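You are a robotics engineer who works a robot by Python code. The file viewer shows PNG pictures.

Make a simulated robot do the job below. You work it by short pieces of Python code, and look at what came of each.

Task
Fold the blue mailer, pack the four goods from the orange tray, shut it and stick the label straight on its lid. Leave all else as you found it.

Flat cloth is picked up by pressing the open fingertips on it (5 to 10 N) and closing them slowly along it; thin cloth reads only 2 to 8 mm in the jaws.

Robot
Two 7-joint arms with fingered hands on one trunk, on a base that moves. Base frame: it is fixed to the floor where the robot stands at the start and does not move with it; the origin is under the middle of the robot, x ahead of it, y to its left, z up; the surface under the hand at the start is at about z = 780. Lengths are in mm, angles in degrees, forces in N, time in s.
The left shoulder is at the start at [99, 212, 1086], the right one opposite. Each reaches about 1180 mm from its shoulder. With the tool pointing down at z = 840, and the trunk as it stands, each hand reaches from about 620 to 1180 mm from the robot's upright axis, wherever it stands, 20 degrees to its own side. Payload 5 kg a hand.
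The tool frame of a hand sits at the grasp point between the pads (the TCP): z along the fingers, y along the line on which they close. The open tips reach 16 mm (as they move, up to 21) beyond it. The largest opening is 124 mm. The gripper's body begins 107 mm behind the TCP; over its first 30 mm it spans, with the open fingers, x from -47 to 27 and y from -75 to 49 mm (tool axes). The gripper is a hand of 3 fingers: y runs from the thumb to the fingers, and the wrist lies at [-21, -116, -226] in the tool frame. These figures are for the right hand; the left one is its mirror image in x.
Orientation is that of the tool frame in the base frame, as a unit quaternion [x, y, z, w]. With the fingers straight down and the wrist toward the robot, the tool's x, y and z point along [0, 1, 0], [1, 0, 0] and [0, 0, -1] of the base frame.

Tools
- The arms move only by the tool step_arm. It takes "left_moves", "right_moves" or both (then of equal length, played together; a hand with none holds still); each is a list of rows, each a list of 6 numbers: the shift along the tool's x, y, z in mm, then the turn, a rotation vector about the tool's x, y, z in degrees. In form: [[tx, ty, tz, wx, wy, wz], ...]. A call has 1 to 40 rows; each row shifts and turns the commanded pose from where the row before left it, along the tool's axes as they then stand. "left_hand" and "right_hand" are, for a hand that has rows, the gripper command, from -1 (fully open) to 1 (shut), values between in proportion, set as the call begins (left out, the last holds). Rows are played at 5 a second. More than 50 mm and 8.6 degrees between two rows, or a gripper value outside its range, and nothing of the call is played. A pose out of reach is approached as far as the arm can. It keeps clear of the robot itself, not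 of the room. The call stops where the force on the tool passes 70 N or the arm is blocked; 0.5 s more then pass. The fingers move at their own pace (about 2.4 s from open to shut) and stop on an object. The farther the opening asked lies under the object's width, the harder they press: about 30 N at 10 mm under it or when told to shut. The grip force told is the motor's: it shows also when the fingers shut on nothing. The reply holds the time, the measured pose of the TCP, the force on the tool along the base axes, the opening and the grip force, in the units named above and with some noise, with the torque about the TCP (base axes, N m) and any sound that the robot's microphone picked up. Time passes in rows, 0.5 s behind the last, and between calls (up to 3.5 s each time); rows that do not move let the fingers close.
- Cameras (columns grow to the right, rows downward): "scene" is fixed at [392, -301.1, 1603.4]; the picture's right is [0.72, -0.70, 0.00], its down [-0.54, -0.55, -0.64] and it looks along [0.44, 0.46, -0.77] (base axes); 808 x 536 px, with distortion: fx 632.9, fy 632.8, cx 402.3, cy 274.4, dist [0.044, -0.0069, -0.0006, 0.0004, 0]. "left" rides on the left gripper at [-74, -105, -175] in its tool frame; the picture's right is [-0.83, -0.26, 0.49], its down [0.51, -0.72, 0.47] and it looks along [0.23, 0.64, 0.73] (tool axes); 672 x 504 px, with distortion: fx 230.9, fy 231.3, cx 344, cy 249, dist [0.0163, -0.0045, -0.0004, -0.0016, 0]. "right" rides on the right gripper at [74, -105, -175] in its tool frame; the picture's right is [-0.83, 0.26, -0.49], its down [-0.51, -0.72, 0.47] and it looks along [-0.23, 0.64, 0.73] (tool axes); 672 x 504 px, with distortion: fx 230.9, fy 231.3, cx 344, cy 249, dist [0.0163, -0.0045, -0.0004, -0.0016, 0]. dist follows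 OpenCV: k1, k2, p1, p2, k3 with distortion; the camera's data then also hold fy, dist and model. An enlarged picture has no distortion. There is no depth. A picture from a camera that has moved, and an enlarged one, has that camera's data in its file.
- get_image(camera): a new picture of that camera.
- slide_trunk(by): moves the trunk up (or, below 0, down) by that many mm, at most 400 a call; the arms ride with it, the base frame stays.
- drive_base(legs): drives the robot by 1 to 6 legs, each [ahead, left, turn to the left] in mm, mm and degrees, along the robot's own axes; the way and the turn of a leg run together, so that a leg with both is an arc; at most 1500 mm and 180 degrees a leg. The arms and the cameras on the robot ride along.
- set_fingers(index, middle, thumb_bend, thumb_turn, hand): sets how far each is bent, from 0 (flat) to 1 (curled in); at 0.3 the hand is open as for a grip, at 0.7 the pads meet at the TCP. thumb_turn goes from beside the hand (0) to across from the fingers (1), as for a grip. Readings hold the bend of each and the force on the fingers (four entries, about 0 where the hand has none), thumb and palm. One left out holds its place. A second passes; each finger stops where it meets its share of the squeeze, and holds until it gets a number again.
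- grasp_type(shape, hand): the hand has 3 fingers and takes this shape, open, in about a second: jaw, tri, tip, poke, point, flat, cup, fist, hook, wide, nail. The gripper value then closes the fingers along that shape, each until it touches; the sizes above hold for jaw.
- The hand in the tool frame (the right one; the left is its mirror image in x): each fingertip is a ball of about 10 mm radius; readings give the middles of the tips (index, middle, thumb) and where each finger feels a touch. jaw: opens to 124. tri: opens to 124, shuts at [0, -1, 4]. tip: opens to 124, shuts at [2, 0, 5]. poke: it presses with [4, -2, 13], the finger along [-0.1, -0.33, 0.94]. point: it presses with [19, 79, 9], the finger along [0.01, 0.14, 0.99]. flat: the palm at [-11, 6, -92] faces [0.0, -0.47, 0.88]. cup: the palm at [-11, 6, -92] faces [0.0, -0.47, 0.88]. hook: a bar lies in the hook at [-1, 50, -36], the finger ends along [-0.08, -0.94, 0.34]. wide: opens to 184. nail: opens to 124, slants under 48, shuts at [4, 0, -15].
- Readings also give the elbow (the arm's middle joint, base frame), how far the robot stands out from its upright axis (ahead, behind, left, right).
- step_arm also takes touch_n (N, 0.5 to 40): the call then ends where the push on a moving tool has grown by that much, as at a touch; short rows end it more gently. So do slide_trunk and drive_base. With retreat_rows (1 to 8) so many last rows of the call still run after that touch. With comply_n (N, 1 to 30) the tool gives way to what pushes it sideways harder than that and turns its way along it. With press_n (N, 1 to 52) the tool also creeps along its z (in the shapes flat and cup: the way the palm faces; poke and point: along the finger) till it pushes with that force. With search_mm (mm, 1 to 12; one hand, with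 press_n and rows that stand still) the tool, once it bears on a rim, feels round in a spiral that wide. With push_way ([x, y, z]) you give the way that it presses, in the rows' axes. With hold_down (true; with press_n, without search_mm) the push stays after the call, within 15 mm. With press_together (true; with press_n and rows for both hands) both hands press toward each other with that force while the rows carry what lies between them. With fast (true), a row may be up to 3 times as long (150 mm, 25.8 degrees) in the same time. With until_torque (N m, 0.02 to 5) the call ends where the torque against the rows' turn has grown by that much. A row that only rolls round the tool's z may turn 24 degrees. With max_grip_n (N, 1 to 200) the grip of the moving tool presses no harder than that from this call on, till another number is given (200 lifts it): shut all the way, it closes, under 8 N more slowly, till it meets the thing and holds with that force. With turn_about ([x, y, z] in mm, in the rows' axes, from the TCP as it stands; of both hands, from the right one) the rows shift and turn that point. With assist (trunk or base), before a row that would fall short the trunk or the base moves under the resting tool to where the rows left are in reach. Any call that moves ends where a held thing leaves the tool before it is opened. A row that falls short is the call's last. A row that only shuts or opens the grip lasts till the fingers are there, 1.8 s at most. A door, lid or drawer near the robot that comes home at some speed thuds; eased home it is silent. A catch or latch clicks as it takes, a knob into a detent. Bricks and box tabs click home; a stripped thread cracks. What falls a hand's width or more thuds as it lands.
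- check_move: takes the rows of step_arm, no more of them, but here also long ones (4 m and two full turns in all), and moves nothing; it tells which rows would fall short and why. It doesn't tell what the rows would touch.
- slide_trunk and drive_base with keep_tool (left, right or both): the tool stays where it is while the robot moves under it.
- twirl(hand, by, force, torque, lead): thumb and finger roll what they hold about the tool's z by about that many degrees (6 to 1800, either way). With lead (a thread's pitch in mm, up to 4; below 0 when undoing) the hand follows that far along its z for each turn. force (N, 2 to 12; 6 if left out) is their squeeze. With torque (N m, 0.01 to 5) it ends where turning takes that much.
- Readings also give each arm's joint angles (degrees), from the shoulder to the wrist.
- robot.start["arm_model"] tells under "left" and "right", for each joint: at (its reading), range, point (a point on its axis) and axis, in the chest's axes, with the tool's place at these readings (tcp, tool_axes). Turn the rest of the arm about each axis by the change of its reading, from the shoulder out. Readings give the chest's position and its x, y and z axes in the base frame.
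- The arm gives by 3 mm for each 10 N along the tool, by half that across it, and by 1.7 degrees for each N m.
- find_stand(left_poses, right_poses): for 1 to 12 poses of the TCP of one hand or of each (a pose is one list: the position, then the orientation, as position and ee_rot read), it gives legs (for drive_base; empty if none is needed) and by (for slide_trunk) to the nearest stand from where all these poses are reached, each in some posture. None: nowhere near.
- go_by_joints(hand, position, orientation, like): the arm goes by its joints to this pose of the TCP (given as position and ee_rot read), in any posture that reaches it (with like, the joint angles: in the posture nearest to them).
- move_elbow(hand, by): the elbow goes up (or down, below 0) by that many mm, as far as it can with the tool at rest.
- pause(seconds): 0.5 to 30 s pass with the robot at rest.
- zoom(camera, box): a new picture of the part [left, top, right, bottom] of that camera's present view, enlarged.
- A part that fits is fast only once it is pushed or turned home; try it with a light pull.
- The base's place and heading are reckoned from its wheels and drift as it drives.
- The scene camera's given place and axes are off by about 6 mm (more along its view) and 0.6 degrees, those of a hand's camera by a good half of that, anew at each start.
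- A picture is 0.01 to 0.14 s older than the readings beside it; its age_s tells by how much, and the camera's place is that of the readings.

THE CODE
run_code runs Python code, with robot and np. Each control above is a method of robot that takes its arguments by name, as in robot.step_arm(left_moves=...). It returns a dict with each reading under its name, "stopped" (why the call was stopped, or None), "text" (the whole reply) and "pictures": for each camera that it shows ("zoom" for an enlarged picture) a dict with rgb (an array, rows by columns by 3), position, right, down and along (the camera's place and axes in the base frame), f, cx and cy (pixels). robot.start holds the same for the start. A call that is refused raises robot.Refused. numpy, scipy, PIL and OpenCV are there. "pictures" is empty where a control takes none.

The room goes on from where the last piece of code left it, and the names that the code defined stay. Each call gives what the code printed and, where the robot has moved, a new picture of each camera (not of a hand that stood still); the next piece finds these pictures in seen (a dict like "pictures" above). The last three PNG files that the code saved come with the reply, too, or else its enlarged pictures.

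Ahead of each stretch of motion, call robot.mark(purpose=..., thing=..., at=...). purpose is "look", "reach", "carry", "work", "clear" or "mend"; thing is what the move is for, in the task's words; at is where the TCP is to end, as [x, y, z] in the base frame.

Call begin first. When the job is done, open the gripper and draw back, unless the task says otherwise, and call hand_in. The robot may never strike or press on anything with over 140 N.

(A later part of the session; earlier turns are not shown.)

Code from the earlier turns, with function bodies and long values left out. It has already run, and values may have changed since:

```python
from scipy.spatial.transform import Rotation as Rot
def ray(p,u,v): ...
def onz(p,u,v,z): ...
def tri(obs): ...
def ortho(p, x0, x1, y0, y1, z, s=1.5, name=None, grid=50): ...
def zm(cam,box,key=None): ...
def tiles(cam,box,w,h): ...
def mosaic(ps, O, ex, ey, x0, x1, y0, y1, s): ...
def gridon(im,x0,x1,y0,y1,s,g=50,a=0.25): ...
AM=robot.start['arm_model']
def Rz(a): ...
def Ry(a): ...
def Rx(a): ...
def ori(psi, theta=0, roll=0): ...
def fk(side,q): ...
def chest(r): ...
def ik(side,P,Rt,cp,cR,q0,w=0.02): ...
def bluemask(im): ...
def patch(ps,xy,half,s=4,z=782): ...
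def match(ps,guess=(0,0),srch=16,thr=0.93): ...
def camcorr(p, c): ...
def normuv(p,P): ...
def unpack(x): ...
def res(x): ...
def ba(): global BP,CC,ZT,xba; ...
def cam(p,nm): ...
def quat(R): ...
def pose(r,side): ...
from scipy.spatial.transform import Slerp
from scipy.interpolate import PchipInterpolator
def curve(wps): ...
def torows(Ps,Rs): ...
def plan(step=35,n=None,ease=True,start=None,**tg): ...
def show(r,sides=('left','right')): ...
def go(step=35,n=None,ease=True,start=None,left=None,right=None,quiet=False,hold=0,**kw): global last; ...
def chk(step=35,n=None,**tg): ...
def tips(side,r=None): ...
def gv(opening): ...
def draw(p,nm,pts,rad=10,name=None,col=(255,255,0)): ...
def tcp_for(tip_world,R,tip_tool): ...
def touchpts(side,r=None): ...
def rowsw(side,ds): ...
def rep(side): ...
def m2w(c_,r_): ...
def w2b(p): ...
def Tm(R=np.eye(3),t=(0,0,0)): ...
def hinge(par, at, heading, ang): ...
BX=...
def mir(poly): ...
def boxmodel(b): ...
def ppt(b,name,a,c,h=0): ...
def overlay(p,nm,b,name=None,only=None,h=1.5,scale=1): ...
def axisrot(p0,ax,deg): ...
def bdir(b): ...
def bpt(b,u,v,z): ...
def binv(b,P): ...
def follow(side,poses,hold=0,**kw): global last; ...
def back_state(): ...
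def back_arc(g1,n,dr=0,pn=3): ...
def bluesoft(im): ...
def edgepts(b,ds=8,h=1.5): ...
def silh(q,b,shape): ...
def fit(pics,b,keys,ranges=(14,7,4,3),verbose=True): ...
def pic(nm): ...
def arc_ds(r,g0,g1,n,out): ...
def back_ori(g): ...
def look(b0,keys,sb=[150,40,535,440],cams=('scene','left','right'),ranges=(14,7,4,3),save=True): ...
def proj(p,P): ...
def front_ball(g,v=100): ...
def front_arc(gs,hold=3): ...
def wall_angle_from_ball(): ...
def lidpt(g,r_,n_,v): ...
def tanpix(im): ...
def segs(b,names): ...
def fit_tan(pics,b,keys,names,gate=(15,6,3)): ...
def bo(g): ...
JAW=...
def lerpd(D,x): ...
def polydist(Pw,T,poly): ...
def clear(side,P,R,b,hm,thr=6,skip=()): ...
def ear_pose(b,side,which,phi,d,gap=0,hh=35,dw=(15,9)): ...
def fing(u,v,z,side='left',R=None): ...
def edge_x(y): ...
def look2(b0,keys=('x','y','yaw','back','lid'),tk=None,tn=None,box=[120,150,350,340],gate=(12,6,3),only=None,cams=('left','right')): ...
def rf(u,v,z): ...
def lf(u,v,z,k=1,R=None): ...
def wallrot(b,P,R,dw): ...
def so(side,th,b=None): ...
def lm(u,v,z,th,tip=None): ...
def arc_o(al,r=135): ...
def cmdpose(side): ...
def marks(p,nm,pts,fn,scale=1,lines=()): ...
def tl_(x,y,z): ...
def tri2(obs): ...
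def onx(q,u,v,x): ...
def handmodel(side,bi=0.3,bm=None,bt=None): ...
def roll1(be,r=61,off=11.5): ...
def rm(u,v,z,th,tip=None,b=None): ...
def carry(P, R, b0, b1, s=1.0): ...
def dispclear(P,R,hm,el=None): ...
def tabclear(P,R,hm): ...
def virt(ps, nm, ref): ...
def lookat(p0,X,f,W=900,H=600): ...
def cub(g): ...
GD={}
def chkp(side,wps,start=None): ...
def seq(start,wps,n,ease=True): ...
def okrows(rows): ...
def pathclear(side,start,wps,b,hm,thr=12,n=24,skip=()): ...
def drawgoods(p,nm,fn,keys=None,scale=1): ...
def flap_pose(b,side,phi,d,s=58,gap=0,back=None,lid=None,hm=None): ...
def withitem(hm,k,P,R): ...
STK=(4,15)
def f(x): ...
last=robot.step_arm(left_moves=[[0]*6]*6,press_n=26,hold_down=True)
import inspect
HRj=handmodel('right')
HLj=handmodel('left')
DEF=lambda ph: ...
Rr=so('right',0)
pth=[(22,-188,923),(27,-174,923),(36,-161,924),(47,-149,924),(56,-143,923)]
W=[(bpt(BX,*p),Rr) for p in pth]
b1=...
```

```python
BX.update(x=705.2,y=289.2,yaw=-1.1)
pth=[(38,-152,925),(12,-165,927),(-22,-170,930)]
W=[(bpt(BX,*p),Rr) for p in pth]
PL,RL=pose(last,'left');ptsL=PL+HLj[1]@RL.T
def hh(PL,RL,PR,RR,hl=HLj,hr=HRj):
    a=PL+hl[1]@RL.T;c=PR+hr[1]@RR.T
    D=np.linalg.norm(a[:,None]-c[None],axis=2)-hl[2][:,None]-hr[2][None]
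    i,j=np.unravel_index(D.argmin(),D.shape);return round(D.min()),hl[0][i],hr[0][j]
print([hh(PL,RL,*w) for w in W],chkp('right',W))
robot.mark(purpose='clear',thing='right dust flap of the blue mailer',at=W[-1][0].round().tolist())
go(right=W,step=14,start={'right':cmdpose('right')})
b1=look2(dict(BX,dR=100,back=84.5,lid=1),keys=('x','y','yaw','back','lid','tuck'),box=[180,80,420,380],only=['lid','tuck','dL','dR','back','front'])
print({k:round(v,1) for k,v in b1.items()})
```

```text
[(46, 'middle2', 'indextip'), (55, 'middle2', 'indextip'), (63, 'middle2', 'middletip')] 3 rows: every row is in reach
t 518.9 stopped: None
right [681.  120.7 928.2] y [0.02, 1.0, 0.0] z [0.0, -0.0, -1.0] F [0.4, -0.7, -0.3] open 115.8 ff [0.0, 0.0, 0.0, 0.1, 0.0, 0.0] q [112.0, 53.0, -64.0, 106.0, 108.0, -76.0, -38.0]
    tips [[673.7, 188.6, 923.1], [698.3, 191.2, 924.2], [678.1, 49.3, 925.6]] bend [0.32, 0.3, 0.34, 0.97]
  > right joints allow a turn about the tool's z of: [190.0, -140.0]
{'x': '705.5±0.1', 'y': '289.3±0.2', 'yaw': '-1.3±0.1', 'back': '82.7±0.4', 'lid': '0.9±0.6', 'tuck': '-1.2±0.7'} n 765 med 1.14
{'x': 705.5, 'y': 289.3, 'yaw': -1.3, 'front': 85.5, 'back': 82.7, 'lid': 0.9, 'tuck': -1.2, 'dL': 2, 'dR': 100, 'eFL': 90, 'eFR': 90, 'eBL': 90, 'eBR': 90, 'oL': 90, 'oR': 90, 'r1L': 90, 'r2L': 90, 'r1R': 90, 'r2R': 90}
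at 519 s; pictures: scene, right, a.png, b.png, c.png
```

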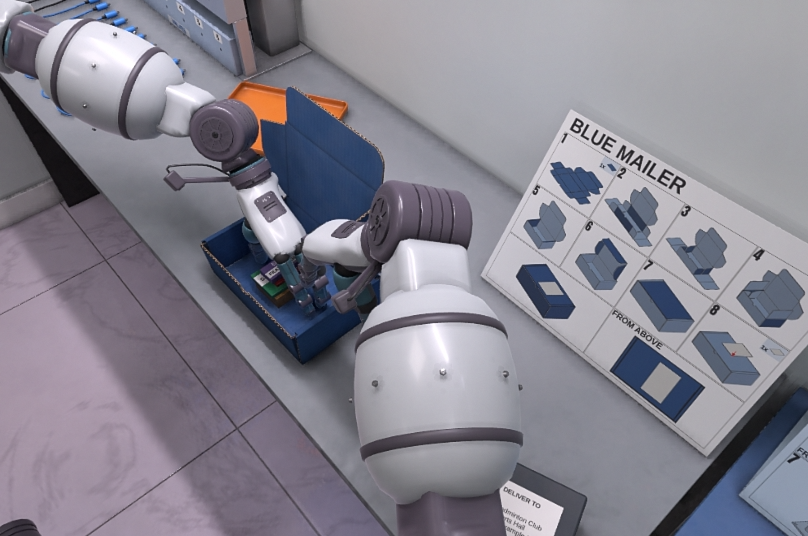

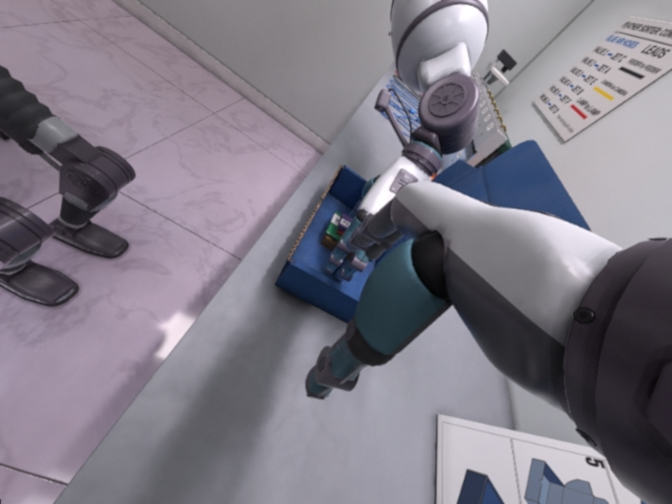

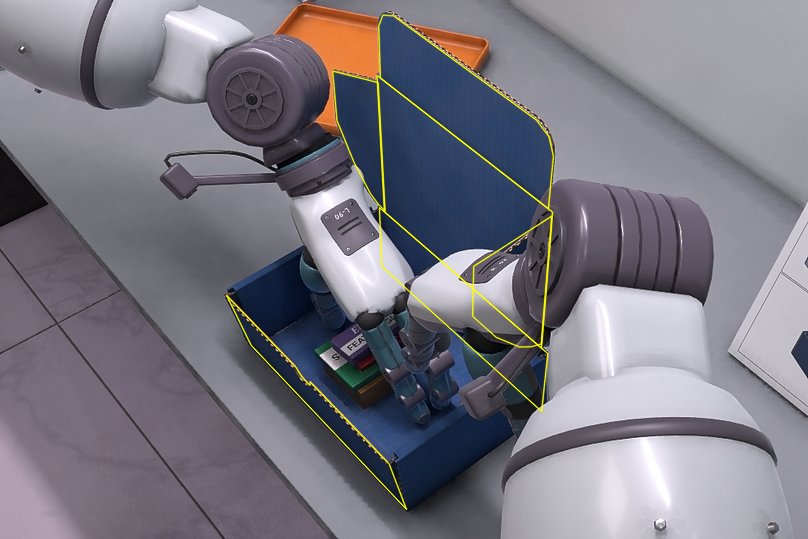

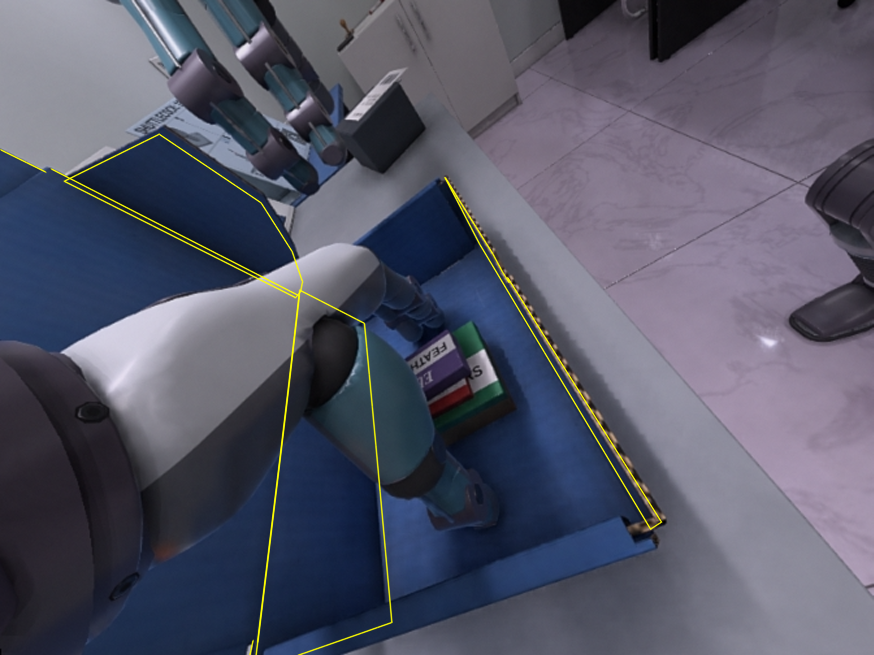

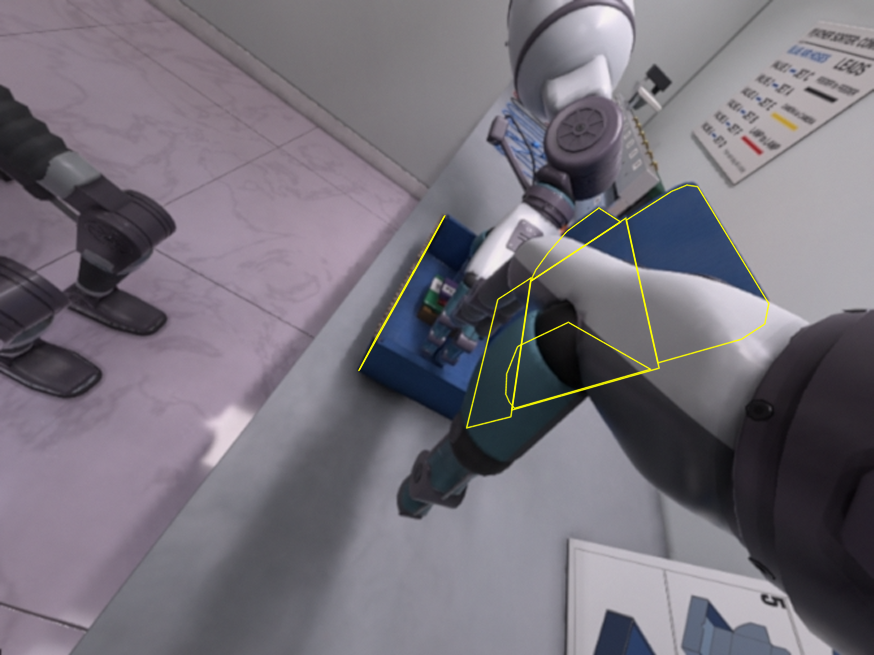

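```python
BX.update(x=705.3,y=289.3,yaw=-1.2,back=83.3,lid=0.5,dR=95)
yw=BX['yaw'];Rl=so('left',0)
for rl in (-8,8):
    R_=ori(yw+90,0,rl);print(rl,R_[:,2].round(2))
Rh=ori(yw+90,0,8) if ori(yw+90,0,8)[0,2]>0 else ori(yw+90,0,-8)
for u_ in (-30,-20):
  for R_ in (so('right',0),Rh):
    P=bpt(BX,u_,15,796);print(u_,clear('right',P,R_,BX,HRj,thr=30,skip=('base',)),'| leaning',clear('right',P,R_,dict(BX,back=89,lid=8),HRj,thr=10,skip=('base',)))
print(STK if 'STK' in globals() else None);print({k:v for k,v in GD.items()})
```

```text
-8 [ 0.1 -0.  -1. ]
8 [-0.1  0.  -1. ]
-30 {'front': ('indextip', 27.3), 'eBL': ('middle0', 22.9), 'eFL': ('middle0', 15.3), 'dR': ('wrist1', -5.1), 'oL': ('middle0', 18.5), 'rimL': ('middle1', 16.1), 'iL': ('middle0', 12.3), 'table': ('middletip', 1.1)} | leaning {'lid': ('wrist1', 7.5), 'tuck': ('wrist1', 2.8), 'dR': ('wrist1', -12.6), 'table': ('middletip', 1.1)}
-30 {'front': ('index2', 21.7), 'eBL': ('middle0', 24.4), 'eFL': ('middle0', 15.3), 'dR': ('wrist1', 21.1), 'oL': ('middle0', 18.5), 'rimL': ('middle1', 15.5), 'iL': ('middle0', 12.3), 'table': ('indextip', 0.2)} | leaning {'dR': ('wrist1', 2.0), 'table': ('indextip', 0.2)}
-20 {'eBL': ('middle0', 17.7), 'eFL': ('middle0', 15.3), 'dR': ('wrist1', -12.4), 'oL': ('middle0', 18.5), 'rimL': ('middle1', 16.1), 'iL': ('middle0', 12.3), 'table': ('middletip', 1.1)} | leaning {'lid': ('wrist1', -2.1), 'tuck': ('wrist1', -7.1), 'dR': ('wrist1', -16.3), 'table': ('middletip', 1.1)}
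-20 {'eBL': ('middle0', 18.7), 'eFL': ('middle0', 15.3), 'dR': ('wrist1', 12.5), 'oL': ('middle0', 18.5), 'rimL': ('middle1', 15.5), 'iL': ('middle0', 12.3), 'table': ('indextip', 0.2)} | leaning {'dR': ('wrist1', -3.8), 'table': ('indextip', 0.2)}
(4, 15)
{'cork': array([959.4, 726.8, -64.3,  89.5,  58.6,  24.1, 785.1]), 'feathers': array([884.1, 685.9, -55.4, 100.1,  56.8,   7.6, 785.3]), 'thread': array([939.2, 585.7, -60.9,  61.3,  44.5,   5.6, 785.3]), 'glue': array([1012.1,  619.4,   57.7,   75. ,   30.1,   13.3,  784. ])}
at 519 s; pictures: none, as the robot has not moved
```

```python
Rh=ori(yw+90,0,-8)
sL=cmdpose('left');sR=cmdpose('right');print(sL[0],sR[0])
sL=pose(last,'left')
# timed keyframes
def timed(keys,n):
    t=np.array([k[0] for k in keys],float);P=np.array([k[1] for k in keys],float)
    f=PchipInterpolator(t,P,axis=0);sl=Slerp(t,Rot.from_matrix([k[2] for k in keys]))
    tt=np.linspace(t[0],t[-1],n+1);return f(tt),sl(tt).as_matrix()
KL=[(0,sL[0],sL[1]),(1,bpt(BX,-2,16,812),Rl),(4,bpt(BX,-8,40,890),Rl),(7,bpt(BX,-5,140,925),Rl),(10,bpt(BX,15,250,925),Rl),(12,bpt(BX,55,290,923),Rl),(14.5,bpt(BX,112,284,921),Rl),(17,bpt(BX,126,246,921),Rl),(18,bpt(BX,124,238,921),Rl)]
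KR=[(0,sR[0],sR[1]),(3.5,sR[0]+[-1,2,0],sR[1]),(7,bpt(BX,-30,-105,925),ori(yw+90,0,-4)),(10.5,bpt(BX,-30,-15,900),Rh),(13,bpt(BX,-30,13,865),Rh),(16.5,bpt(BX,-29,14,812),Rh),(18,bpt(BX,-29,14,803),Rh)]
PLs,RLs=timed(KL,18);PRs,RRs=timed(KR,18)
for i in range(19):
    print(i,binv(BX,PLs[i]).round(),binv(BX,PRs[i]).round(),hh(PLs[i],RLs[i],PRs[i],RRs[i]),clear('left',PLs[i],RLs[i],BX,HLj,thr=12,skip=('base',)),clear('right',PRs[i],RRs[i],BX,HRj,thr=12,skip=('base',)))
mvL=torows(PLs,RLs);mvR=torows(PRs,RRs);print(okrows(mvL),okrows(mvR))
print(robot.check_move(left_moves=mvL,right_moves=mvR)['text'])
```

```text
[703.2 304.7 782.7] [680.3 120.  930.2]
0 [ -2.  16. 797.] [ -21. -170.  930.] (63, 'middle2', 'middletip') {'table': ('thumbtip', 2.6)} {}
1 [ -2.  16. 812.] [ -22. -170.  930.] (52, 'middle2', 'middletip') {} {}
2 [ -4.  19. 837.] [ -22. -169.  930.] (37, 'middle1', 'middletip') {} {}
3 [ -6.  28. 867.] [ -22. -168.  930.] (30, 'middle1', 'middle0') {'rimL': ('thumbtip', 8.7), 'iL': ('thumbtip', 7.9)} {}
4 [ -8.  40. 890.] [ -23. -165.  930.] (30, 'middle1', 'middle0') {} {}
5 [ -8.  64. 906.] [ -26. -150.  929.] (39, 'middle1', 'middle0') {} {}
6 [ -7. 101. 920.] [ -28. -128.  927.] (55, 'middle1', 'middle0') {} {}
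7 [ -5. 140. 925.] [ -30. -105.  925.] (71, 'middle0', 'middle0') {} {}
8 [ -1. 178. 925.] [-30. -79. 921.] (84, 'middle0', 'middle0') {} {}
9 [  6. 218. 925.] [-30. -50. 914.] (97, 'middle0', 'middle0') {} {}
10 [ 15. 250. 925.] [-30. -24. 905.] (106, 'middle0', 'middle1') {} {}
11 [ 32. 276. 924.] [-30.  -7. 894.] (120, 'indextip', 'middle0') {} {}
12 [ 55. 290. 923.] [-30.   7. 880.] (129, 'indextip', 'middle1') {} {}
13 [ 81. 289. 922.] [-30.  13. 865.] (137, 'indextip', 'middle1') {} {}
14 [105. 286. 921.] [-30.  13. 849.] (151, 'indextip', 'middle1') {} {}
15 [116. 279. 921.] [-29.  14. 832.] (156, 'indextip', 'middle1') {} {}
16 [123. 262. 921.] [-29.  14. 817.] (153, 'indextip', 'middle1') {} {}
17 [126. 246. 921.] [-29.  14. 808.] (149, 'indextip', 'middle1') {} {}
18 [124. 238. 921.] [-29.  14. 803.] (146, 'indextip', 'middle1') {'dL': ('index1', 7.5)} {'table': ('indextip', 7.2)}
True True
every row is in reach
left fingertips at the last pose, as now bent (base frame): [[824.0, 451.0, 905.0], [848.0, 450.0, 903.0], [836.0, 593.0, 910.0]]
right fingertips at the last pose, as now bent (base frame): [[669.0, 371.0, 797.0], [694.0, 375.0, 801.0], [674.0, 232.0, 801.0]]
at 521 s; pictures: scene
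```

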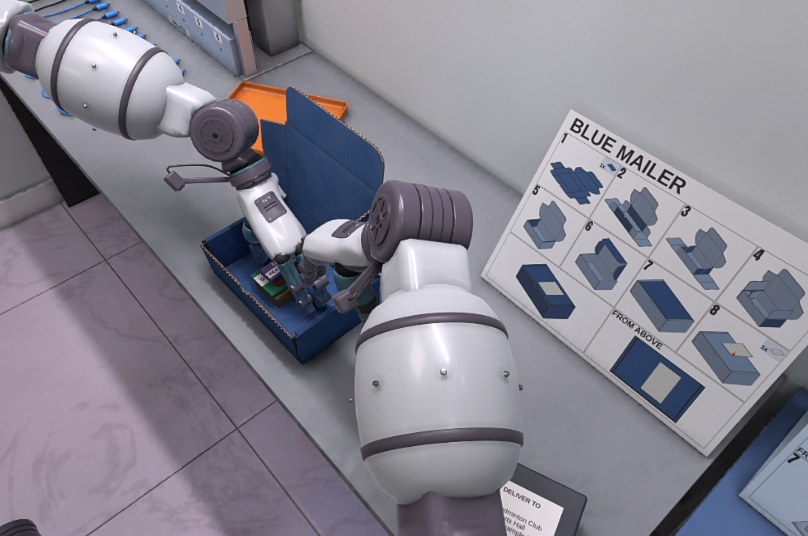

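```python
sL=cmdpose('left');sR=cmdpose('right')
KL=[(0,sL[0],sL[1]),(1.3,bpt(BX,-2,15,808),Rl),(4.3,bpt(BX,-8,33,893),Rl),(7.3,bpt(BX,-5,140,925),Rl),(10,bpt(BX,15,250,925),Rl),(12,bpt(BX,55,290,923),Rl),(14.5,bpt(BX,114,286,921),Rl),(17,bpt(BX,129,247,921),Rl),(18,bpt(BX,127,238,921),Rl)]
KR=[(0,sR[0],sR[1]),(4,sR[0]+[-1,2,0],sR[1]),(7.3,bpt(BX,-30,-105,925),ori(yw+90,0,-4)),(10.5,bpt(BX,-30,-15,900),Rh),(13,bpt(BX,-30,13,865),Rh),(16.5,bpt(BX,-29,14,812),Rh),(18,bpt(BX,-29,14,801),Rh)]
PLs,RLs=timed(KL,20);PRs,RRs=timed(KR,20)
print(min(hh(PLs[i],RLs[i],PRs[i],RRs[i])[0] for i in range(21)),[clear('left',PLs[i],RLs[i],BX,HLj,thr=10,skip=('base',)) for i in range(2,21)])
mvL=torows(PLs,RLs);mvR=torows(PRs,RRs);assert okrows(mvL) and okrows(mvR)
robot.mark(purpose='reach',thing='left dust flap of the blue mailer (right hand to hold the base down)',at=PLs[-1].round().tolist())
last=robot.step_arm(left_moves=mvL,right_moves=mvR);show(last)
robot.mark(purpose='work',thing='base of the blue mailer (hold down)',at=bpt(BX,-29,14,796).round().tolist())
last=robot.step_arm(right_moves=[[0]*6]*5,press_n=24,hold_down=True,push_way=(pose(last,'right')[1].T@np.array([0,0,-1.])).tolist());rep('right')
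b1=look2(BX,keys=('x','y','yaw','back','lid','tuck'),box=[180,80,420,380],only=['lid','tuck','dL','dR','back','front'])
```

```text
23 [{}, {}, {}, {}, {}, {}, {}, {}, {}, {}, {}, {}, {}, {}, {}, {}, {}, {}, {}]
t 528.8 stopped: None
left [836.9 524.6 920.5] y [-0.02, -1.0, 0.0] z [-0.0, 0.0, -1.0] F [0.3, -0.1, -0.5] open 119.8 ff [0.0, 0.1, 0.1, 0.0, 0.0, 0.1] q [-40.0, 135.0, 71.0, 73.0, 138.0, -72.0, -73.0]
    tips [[826.3, 454.4, 916.4], [850.3, 451.9, 915.7], [838.9, 597.0, 918.7]] bend [0.31, 0.3, 0.32, 0.97]
right [676.3 302.9 802.8] y [0.02, 1.0, -0.0] z [0.14, -0.0, -0.99] F [-0.3, 0.9, 0.7] open 117.1 ff [0.1, 0.0, 0.0, 0.1, 0.0, 0.1] q [107.0, 38.0, -75.0, 110.0, 84.0, -61.0, -24.0]
    tips [[668.8, 371.1, 796.5], [693.4, 373.6, 799.9], [674.1, 231.5, 800.1]] bend [0.31, 0.3, 0.34, 0.97]
  > left joints allow a turn about the tool's z of: [40.0, -180.0]
  > right joints allow a turn about the tool's z of: [110.0, -170.0]
t 530.3 stopped: None
right [677.3 303.8 792.9] y [0.02, 1.0, 0.02] z [0.15, 0.02, -0.99] F [-2.4, -2.2, 22.5] open 113.6 ff [0.9, 14.3, 0.1, 0.0, 7.8, 0.1] q [106.0, 39.0, -75.0, 111.0, 83.0, -59.0, -24.0]
    tips [[670.4, 377.9, 789.1], [695.3, 374.2, 793.1], [676.4, 229.1, 789.9]] bend [0.3, 0.31, 0.35, 0.97]
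  > right joints allow a turn about the tool's z of: [110.0, -170.0]
touch tool [[10.1, 72.8, 12.4], [-10.2, 74.6, 15.2], [3.0, -80.9, 10.1]] world [[670.8, 377.0, 780.6], [691.4, 378.4, 780.9], [674.0, 223.2, 780.9]] mean [-1.1, -1.6, 14.13] tips [[9.3, 73.8, 3.9], [-16.0, 70.8, 3.7], [-0.5, -74.7, 1.6]]
{'x': '705.4±0.1', 'y': '290.7±0.2', 'yaw': '-1.1±0.1', 'back': '81.5±0.3', 'lid': '2.6±0.5', 'tuck': '-1.6±0.6'} n 733 med 0.79
at 530 s; pictures: scene, right, left, a.png, b.png, c.png
```

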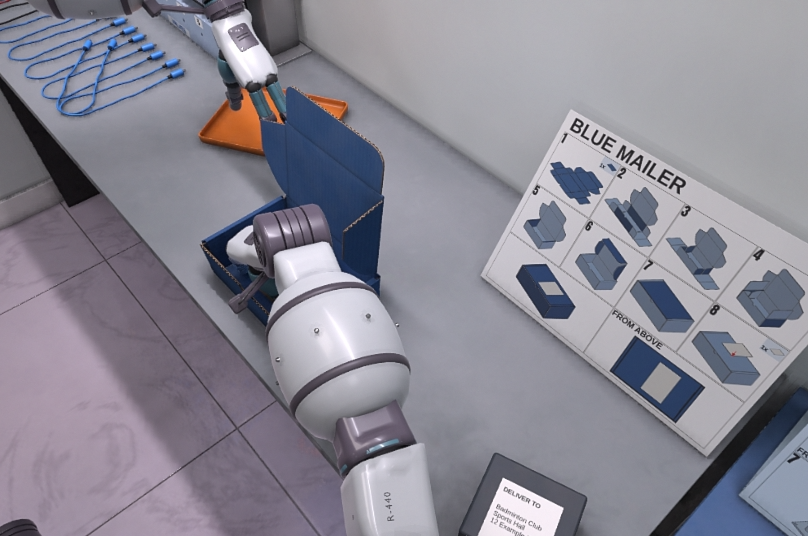

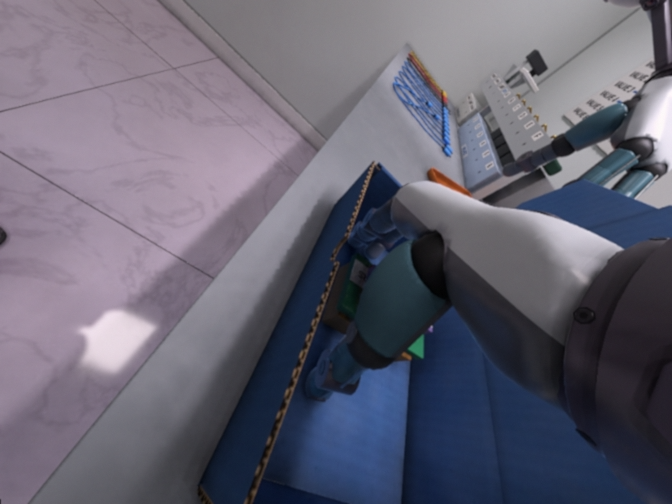

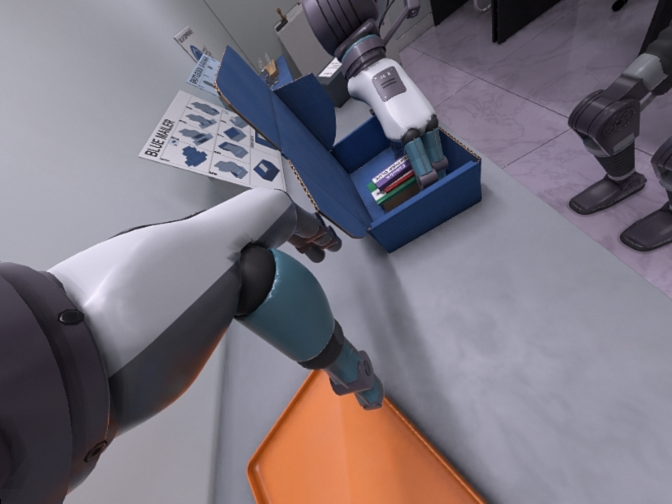

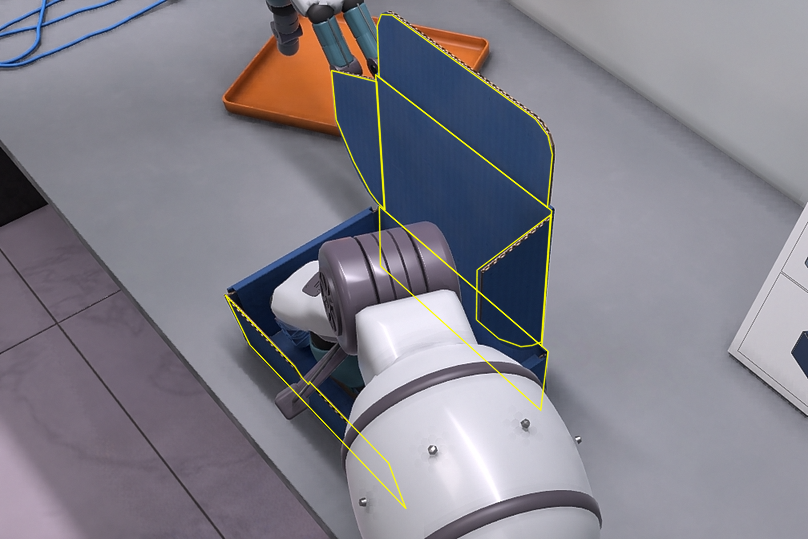

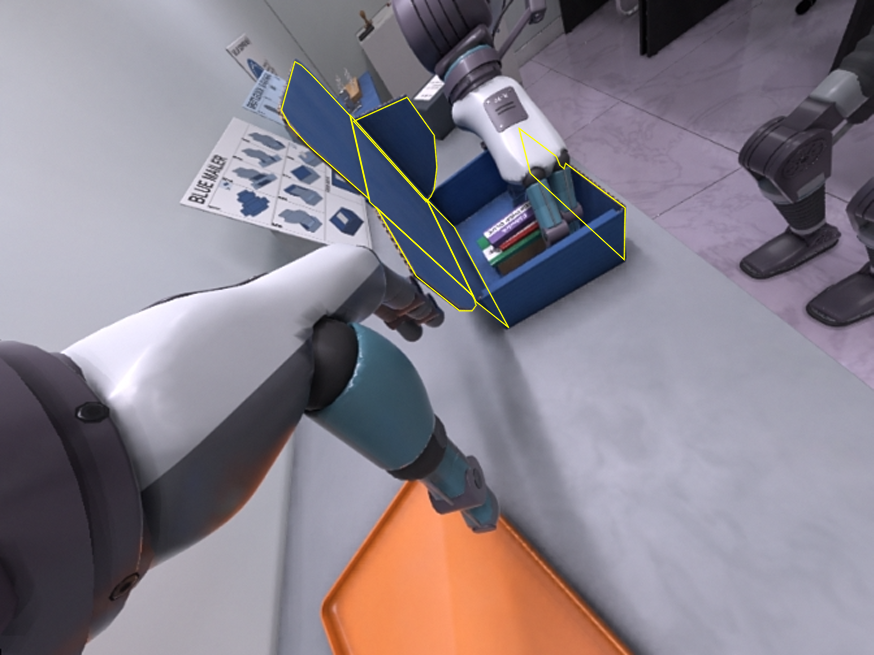

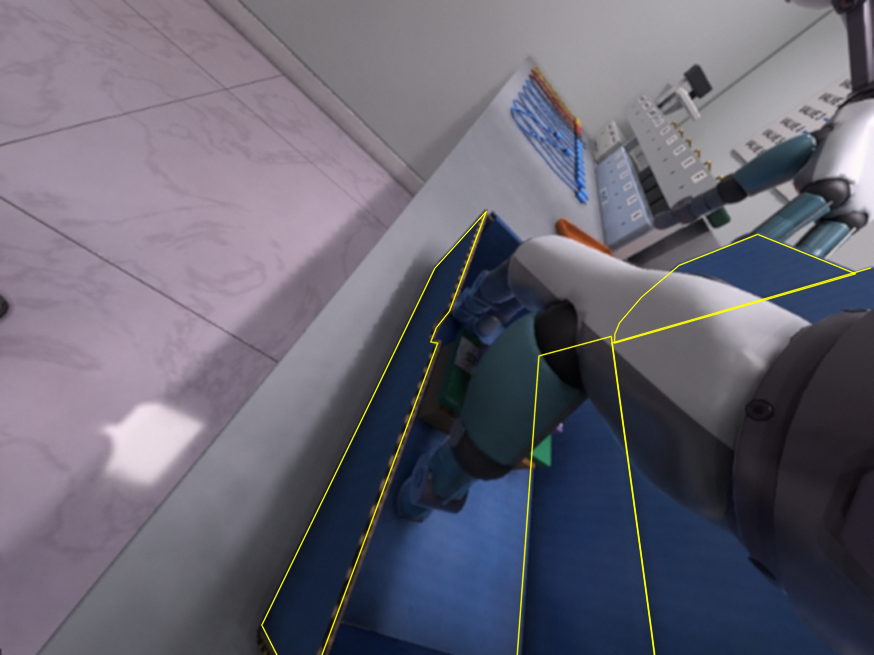

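```python
BX.update(x=705.4,y=290.2,yaw=-1.15,back=82.5,lid=1.5)
pth=[(109,234,921),(90,234,922),(73,234,921),(61,231.5,920),(51,226,920),(42,219,921),(33,213,922),(24,207.5,923),(19,200,923),(21,188,923),(27,174,923),(36,161,924),(47,149,924),(51,146,923.5)]
W=[(bpt(BX,*p),Rl) for p in pth]
PR_,RR_=pose(last,'right')
print([hh(*w,PR_,RR_)[0] for w in W],chkp('left',W))
robot.mark(purpose='work',thing='left dust flap of the blue mailer',at=W[-1][0].round().tolist())
go(left=W,step=7.5,touch_n=9,ease=False,hold=3)
rep('left');show(last,('right',))
b1=look2(dict(BX,dL=150,lid=-3),keys=('x','y','yaw','back','lid','tuck'),box=[180,80,420,380],only=['lid','tuck','dL','dR','back','front'])
```

```text
[136, 123, 111, 102, 93, 85, 78, 71, 64, 58, 53, 51, 52, 53] 14 rows: every row is in reach
t 541.5 stopped: None
left [762.1 437.3 923.5] y [-0.02, -1.0, 0.0] z [-0.0, -0.0, -1.0] F [-1.7, 0.5, 0.8] open 118.3 ff [0.0, 1.4, 0.0, 0.1, 0.1, 0.0] q [-36.0, 133.0, 69.0, 91.0, 134.0, -62.0, -61.0]
    tips [[751.3, 367.6, 919.6], [776.2, 364.8, 918.8], [764.1, 509.7, 921.6]] bend [0.3, 0.3, 0.33, 0.97]
  > left joints allow a turn about the tool's z of: [60.0, -170.0]
t 541.5 stopped: None
left [762.1 437.3 923.5] y [-0.02, -1.0, 0.0] z [-0.0, -0.0, -1.0] F [-1.7, 0.5, 0.8] open 118.3 ff [0.0, 1.4, 0.0, 0.1, 0.1, 0.0] q [-36.0, 133.0, 69.0, 91.0, 134.0, -62.0, -61.0]
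    tips [[751.3, 367.6, 919.6], [776.2, 364.8, 918.8], [764.1, 509.7, 921.6]] bend [0.3, 0.3, 0.33, 0.97]
  > left joints allow a turn about the tool's z of: [60.0, -170.0]
touch tool [None, [26.0, 83.5, -12.0], None] world [[786.3, 353.3, 935.7]] mean [-1.33, 0.34, 0.35] tips [[-9.3, 69.9, 4.0], [15.7, 72.2, 4.8], [0.4, -72.4, 1.8]]
t 541.5 stopped: None
right [677.  306.9 796.4] y [0.02, 1.0, 0.02] z [0.14, 0.02, -0.99] F [0.3, 0.0, 25.0] open 111.5 ff [16.2, 0.1, 0.1, 0.0, 8.4, 0.0] q [106.0, 39.0, -74.0, 110.0, 84.0, -59.0, -25.0]
    tips [[671.5, 371.9, 791.7], [695.0, 379.3, 795.3], [675.3, 235.7, 793.2]] bend [0.34, 0.3, 0.38, 0.97]
  > left joints allow a turn about the tool's z of: [60.0, -170.0]
{'x': '705.4±0.2', 'y': '290.8±0.2', 'yaw': '-1.3±0.1', 'back': '81.5±0.3', 'lid': '-1.5±0.5', 'tuck': '0.9±0.6'} n 625 med 0.91
at 542 s; pictures: scene, left, a.png, b.png, c.png
```

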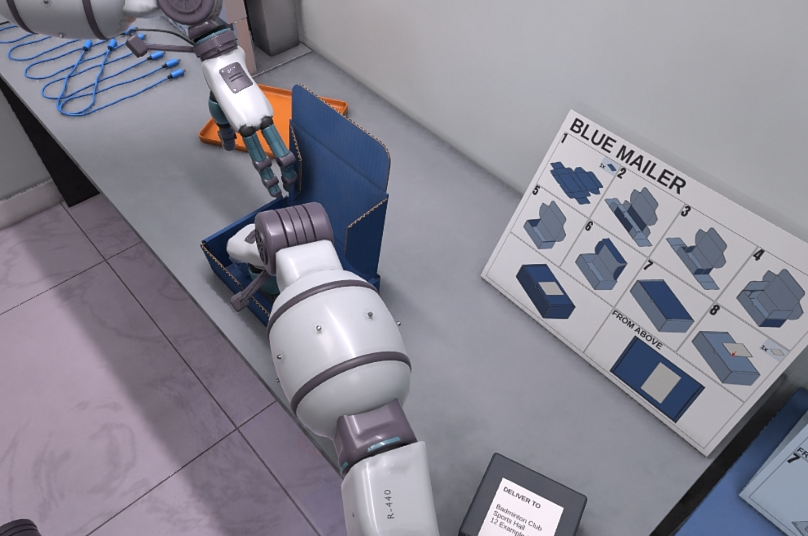

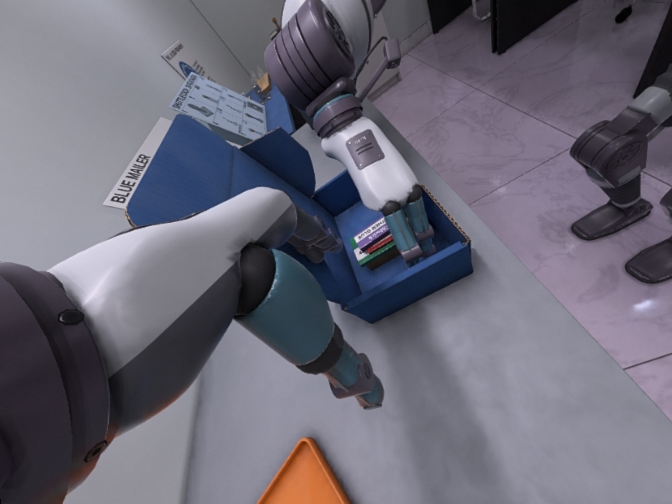

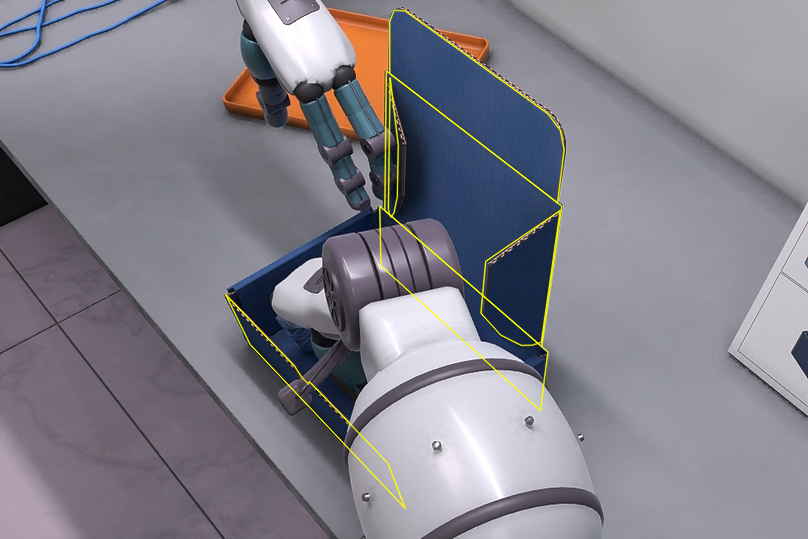

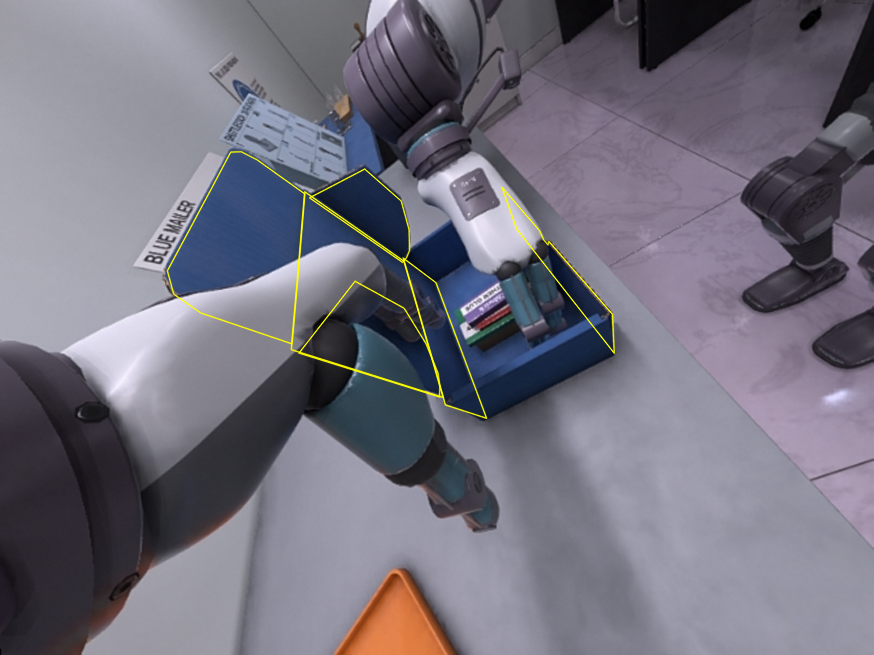

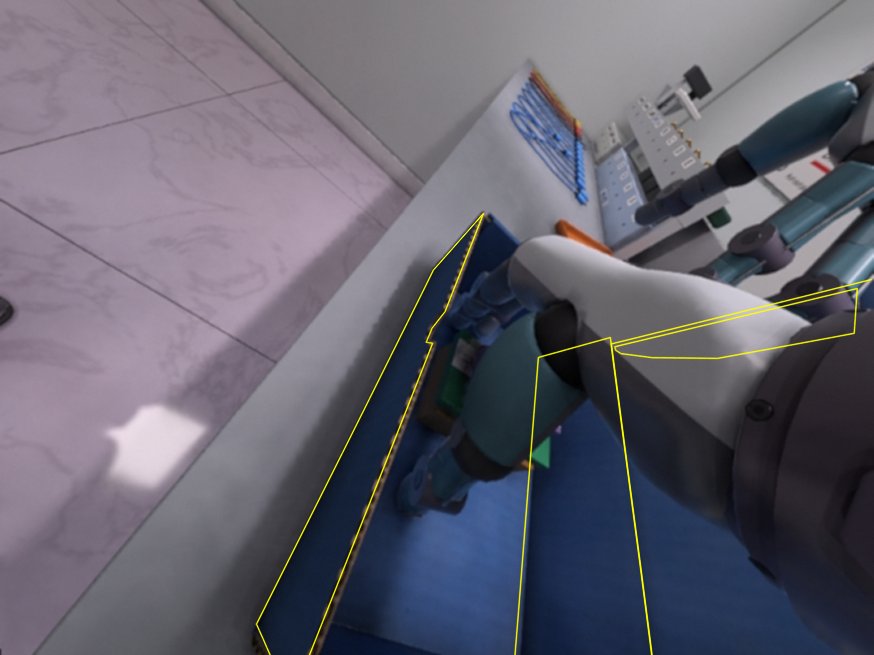

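```python
BX.update(x=705.4,y=290.6,yaw=-1.2,back=82,lid=2,dL=90);yw=BX['yaw']
def brace(roll,dpsi,vi,zi=822,gap=0.5,b=BX):
    R=ori(yw-90+dpsi,0,roll)
    T=boxmodel(b)['back'][0];n=-T[:3,2]
    a=(zi-781.5)/np.sin(np.radians(b['back']))
    p=(T@np.array([a,vi,-1.5-10-gap,1]))[:3]
    return tcp_for(p,R,JAW['left'][0]),R
for roll in (-25,25):
    print(roll,ori(yw-90,0,roll)[:,2].round(2))
for roll in (20,25,30):
  for dps in (0,3,6):
    rl=roll if ori(yw-90,0,roll)[0,2]<0 else -roll
    P,R=brace(rl,dps,-25)
    print(rl,dps,binv(BX,P).round(1),[binv(BX,P+R@t).round(1).tolist() for t in JAW['left']],clear('left',P,R,BX,HLj,thr=20,skip=('base',)))
  print(chkp('left',[(bpt(BX,120,235,920),Rl),(P,R)]))
```

```text
-25 [-0.4  0.  -0.9]
25 [ 0.4 -0.  -0.9]
-20 0 [104.1  46.1 821.7] [[94.4, -25.0, 820.3], [116.9, -24.6, 811.8], [103.1, 117.8, 819.6]] {'back': ('indextip', 0.5), 'eBL': ('thumbtip', 11.1), 'lid': ('index1', 6.1), 'dL': ('thumb1', 14.6), 'oL': ('thumbtip', 16.3)}
-20 3 [100.4  46.5 821.7] [[94.4, -25.0, 820.3], [116.9, -23.4, 811.8], [95.6, 118.1, 819.6]] {'back': ('indextip', 0.5), 'eBL': ('thumbtip', 3.7), 'lid': ('index1', 5.6), 'dL': ('thumb1', 7.5), 'oL': ('thumbtip', 8.9), 'iL': ('thumbtip', 13.6)}
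-20 6 [ 96.6  46.7 821.7] [[94.4, -25.0, 820.3], [116.8, -22.2, 811.8], [88.1, 117.9, 819.6]] {'back': ('thumbtip', -5.3), 'eBL': ('thumbtip', -3.7), 'lid': ('thumb1', -0.9), 'dL': ('thumb1', 0.7), 'oL': ('thumbtip', 1.7), 'rimL': ('thumb1', 12.7), 'iL': ('thumbtip', 6.1)}
3 rows: left hand would fall short: row 3 (row 3: joint 2 at its end (1 is at the shoulder); short by 25.0 mm and 2.0 degrees; another posture of the arm reaches the last pose; with assist the robot looks for a place from which the rows are in reach)
-25 0 [104.2  46.1 820.8] [[94.4, -25.0, 820.3], [116.1, -24.6, 809.9], [103.0, 117.8, 818.9]] {'back': ('indextip', 0.5), 'eBL': ('thumbtip', 11.1), 'lid': ('index1', 8.7), 'dL': ('thumb1', 17.6), 'oL': ('thumbtip', 16.2), 'table': ('middletip', 19.9)}
-25 3 [100.5  46.5 820.8] [[94.4, -25.0, 820.3], [116.0, -23.5, 809.9], [95.5, 118.1, 818.9]] {'back': ('indextip', 0.5), 'eBL': ('thumbtip', 3.7), 'lid': ('index1', 8.2), 'dL': ('thumb1', 10.6), 'oL': ('thumbtip', 8.8), 'iL': ('thumbtip', 13.5), 'table': ('middletip', 19.9)}
-25 6 [ 96.7  46.7 820.8] [[94.4, -25.0, 820.3], [115.9, -22.3, 809.9], [88.0, 117.9, 818.9]] {'back': ('thumbtip', -5.3), 'eBL': ('thumbtip', -3.7), 'lid': ('thumb1', 2.2), 'dL': ('thumb1', 3.9), 'oL': ('thumbtip', 1.7), 'rimL': ('thumb1', 15.7), 'iL': ('thumbtip', 6.0), 'table': ('middletip', 19.9)}
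3 rows: left hand would fall short: row 3 (row 3: joint 2 at its end (1 is at the shoulder); short by 47.0 mm and 5.0 degrees; another posture of the arm reaches the last pose; with assist the robot looks for a place from which the rows are in reach)
-30 0 [104.2  46.1 820. ] [[94.4, -25.0, 820.3], [115.1, -24.6, 808.0], [102.8, 117.8, 818.1]] {'back': ('indextip', 0.5), 'eBL': ('thumbtip', 11.1), 'lid': ('index1', 11.3), 'oL': ('thumbtip', 16.1), 'table': ('middletip', 18.0)}
-30 3 [100.5  46.5 820. ] [[94.4, -25.0, 820.3], [115.0, -23.5, 808.0], [95.3, 118.0, 818.1]] {'back': ('indextip', 0.5), 'eBL': ('thumbtip', 3.6), 'lid': ('index1', 10.7), 'dL': ('thumb1', 13.7), 'oL': ('thumbtip', 8.7), 'iL': ('thumbtip', 13.4), 'table': ('middletip', 18.0)}
-30 6 [ 96.7  46.7 820. ] [[94.4, -25.0, 820.3], [114.9, -22.4, 808.0], [87.8, 117.9, 818.1]] {'back': ('thumbtip', -5.3), 'eBL': ('thumbtip', -3.7), 'lid': ('thumb1', 5.3), 'dL': ('thumb1', 7.1), 'oL': ('thumbtip', 1.5), 'rimL': ('thumb0', 18.2), 'iL': ('thumbtip', 5.9), 'table': ('middletip', 18.0)}
3 rows: left hand would fall short: row 3 (row 3: joint 2 at its end (1 is at the shoulder); short by 62.0 mm and 9.0 degrees; another posture of the arm reaches the last pose; with assist the robot looks for a place from which the rows are in reach)
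at 544 s; pictures: scene
```

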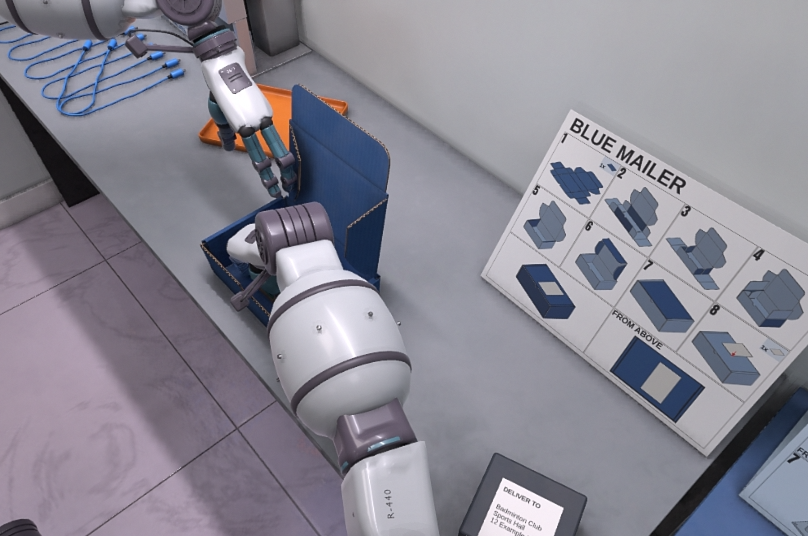

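```python
print(AM['left']['range'],AM['right']['range'])
cp,cR=chest(last) if len(inspect.signature(chest).parameters) else chest()
q0=np.array(last['left_joint angles'])
HLs=handmodel('left',0.7)
def brace2(dpsi,th,roll,hm,vi,zi=822,gap=0.5,b=BX):
    R=ori(yw-90+dpsi,th,roll)
    T=boxmodel(b)['back'][0];n=T[:3,2]
    nm,pts,rad=hm;ks=[i for i,x in enumerate(nm) if x.endswith('tip')]
    k=ks[int(np.argmax([(R@pts[i])@n for i in ks]))]
    a=(zi-781.5)/np.sin(np.radians(b['back']))
    p=(T@np.array([a,vi,-1.5-10-gap,1]))[:3]
    return tcp_for(p,R,pts[k]),R,nm[k]
for hmn,hm in (('open',HLj),('shut',HLs)):
  for dps,th,roll in [(0,0,-12),(0,10,-15),(-10,10,-10),(-10,15,-15),(-20,15,0),(-20,20,-10),(-15,40,0),(-20,40,0),(-25,40,0),(-20,50,0),(-15,55,0),(-15,45,-10),(-25,30,0)]:
    P,R,nm_=brace2(dps,th,roll,hm,0)
    q,e,el=ik('left',P,R,cp,cR,q0)
    print(hmn,(dps,th,roll),nm_,binv(BX,P).round(),'err',round(e,1),q.round().tolist(),clear('left',P,R,BX,hm,thr=10,skip=('base',)))
```

```text
[[-66.0, 170.0], [-23.0, 147.0], [-147.0, 147.0], [2.0, 144.0], [-164.0, 164.0], [-115.0, 115.0], [-172.0, 172.0]] [[-66.0, 170.0], [-23.0, 147.0], [-147.0, 147.0], [2.0, 144.0], [-164.0, 164.0], [-115.0, 115.0], [-172.0, 172.0]]
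open (0, 0, -12) camtip [ 130. -105.  634.] err 124.0 [-66.0, 147.0, 81.0, 84.0, 119.0, -42.0, -53.0] {'back': ('camtip', -11.5), 'table': ('middletip', -164.2)}
open (0, 10, -15) camtip [ 126. -134.  652.] err 123.1 [-66.0, 147.0, 80.0, 84.0, 132.0, -38.0, -59.0] {'back': ('camtip', -11.5), 'table': ('thumbtip', -151.7)}
open (-10, 10, -10) camtip [ 117. -140.  656.] err 129.7 [-66.0, 147.0, 81.0, 85.0, 131.0, -41.0, -68.0] {'back': ('camtip', -11.5), 'table': ('thumbtip', -148.5)}
open (-10, 15, -15) camtip [ 103. -151.  664.] err 130.9 [-66.0, 147.0, 80.0, 85.0, 139.0, -41.0, -69.0] {'back': ('camtip', -11.5), 'table': ('thumbtip', -145.7)}
open (-20, 15, 0) camtip [ 114. -163.  678.] err 130.9 [-66.0, 147.0, 82.0, 86.0, 135.0, -41.0, -83.0] {'back': ('camtip', -11.5), 'table': ('thumbtip', -132.1)}
open (-20, 20, -10) indextip [123.  62. 799.] err 32.6 [-63.0, 147.0, 90.0, 63.0, 144.0, -80.0, -84.0] {'back': ('indextip', 0.5), 'lid': ('index1', 8.8), 'table': ('thumbtip', -16.9)}
open (-15, 40, 0) camtip [ 116. -206.  754.] err 125.0 [-66.0, 147.0, 83.0, 86.0, 164.0, -38.0, -98.0] {'back': ('camtip', -11.5), 'table': ('thumbtip', -84.0)}
open (-20, 40, 0) indextip [122.  51. 778.] err 26.7 [-66.0, 147.0, 85.0, 59.0, 164.0, -79.0, -103.0] {'back': ('indextip', 0.5), 'table': ('thumbtip', -59.6)}
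open (-25, 40, 0) indextip [126.  48. 778.] err 43.8 [-66.0, 147.0, 85.0, 59.0, 164.0, -81.0, -105.0] {'back': ('indextip', 0.5), 'table': ('thumbtip', -59.6)}
open (-20, 50, 0) indextip [119.  43. 769.] err 69.5 [-66.0, 147.0, 86.0, 60.0, 164.0, -79.0, -103.0] {'back': ('indextip', 0.5), 'table': ('thumbtip', -77.5)}
open (-15, 55, 0) indextip [114.  41. 765.] err 93.6 [-66.0, 147.0, 87.0, 60.0, 164.0, -76.0, -101.0] {'back': ('indextip', 0.5), 'table': ('thumbtip', -85.3)}
open (-15, 45, -10) indextip [109.  52. 773.] err 44.4 [-66.0, 147.0, 85.0, 59.0, 164.0, -77.0, -92.0] {'back': ('indextip', 0.5), 'table': ('thumbtip', -69.0)}
open (-25, 30, 0) indextip [129.  54. 789.] err 34.9 [-65.0, 147.0, 90.0, 61.0, 152.0, -80.0, -99.0] {'back': ('indextip', 0.5), 'lid': ('index1', 9.2), 'table': ('thumbtip', -38.9)}
shut (0, 0, -12) camtip [ 130. -105.  634.] err 124.0 [-66.0, 147.0, 81.0, 84.0, 119.0, -42.0, -53.0] {'back': ('camtip', -11.5), 'table': ('middletip', -164.3)}
shut (0, 10, -15) camtip [ 126. -134.  652.] err 123.1 [-66.0, 147.0, 80.0, 84.0, 132.0, -38.0, -59.0] {'back': ('camtip', -11.5), 'table': ('middletip', -144.7)}
shut (-10, 10, -10) camtip [ 117. -140.  656.] err 129.7 [-66.0, 147.0, 81.0, 85.0, 131.0, -41.0, -68.0] {'back': ('camtip', -11.5), 'table': ('middletip', -140.1)}
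shut (-10, 15, -15) camtip [ 103. -151.  664.] err 130.9 [-66.0, 147.0, 80.0, 85.0, 139.0, -41.0, -69.0] {'back': ('camtip', -11.5), 'table': ('thumbtip', -132.3)}
shut (-20, 15, 0) camtip [ 114. -163.  678.] err 130.9 [-66.0, 147.0, 82.0, 86.0, 135.0, -41.0, -83.0] {'back': ('camtip', -11.5), 'table': ('thumbtip', -118.2)}
shut (-20, 20, -10) camtip [  88. -166.  681.] err 135.5 [-66.0, 147.0, 81.0, 86.0, 143.0, -44.0, -80.0] {'back': ('camtip', -11.5), 'table': ('thumbtip', -116.5)}
shut (-15, 40, 0) camtip [ 116. -206.  754.] err 125.0 [-66.0, 147.0, 83.0, 86.0, 164.0, -38.0, -98.0] {'back': ('camtip', -11.5), 'table': ('thumb0', -46.6)}
shut (-20, 40, 0) camtip [  98. -207.  754.] err 128.4 [-66.0, 147.0, 83.0, 86.0, 164.0, -42.0, -100.0] {'back': ('camtip', -11.5), 'table': ('thumb0', -46.6)}
shut (-25, 40, 0) indextip [107.   6. 818.] err 36.0 [-66.0, 147.0, 90.0, 65.0, 162.0, -78.0, -100.0] {'back': ('index1', -7.8), 'lid': ('index1', -9.1)}
shut (-20, 50, 0) indextip [106.   7. 816.] err 53.3 [-66.0, 147.0, 90.0, 64.0, 164.0, -76.0, -98.0] {'back': ('index1', -5.4), 'lid': ('index1', -5.7)}
shut (-15, 55, 0) camtip [ 113. -216.  806.] err 138.8 [-66.0, 147.0, 88.0, 87.0, 164.0, -39.0, -94.0] {'back': ('camtip', -11.5), 'table': ('thumb0', -1.7)}
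shut (-15, 45, -10) camtip [ 105. -208.  759.] err 132.7 [-66.0, 147.0, 84.0, 86.0, 164.0, -39.0, -88.0] {'back': ('camtip', -11.5), 'table': ('thumb0', -44.0)}
shut (-25, 30, 0) indextip [107.   6. 820.] err 31.5 [-64.0, 147.0, 90.0, 67.0, 153.0, -75.0, -95.0] {'back': ('index1', -9.9), 'lid': ('index1', -12.0)}
at 544 s; pictures: none, as the robot has not moved
```

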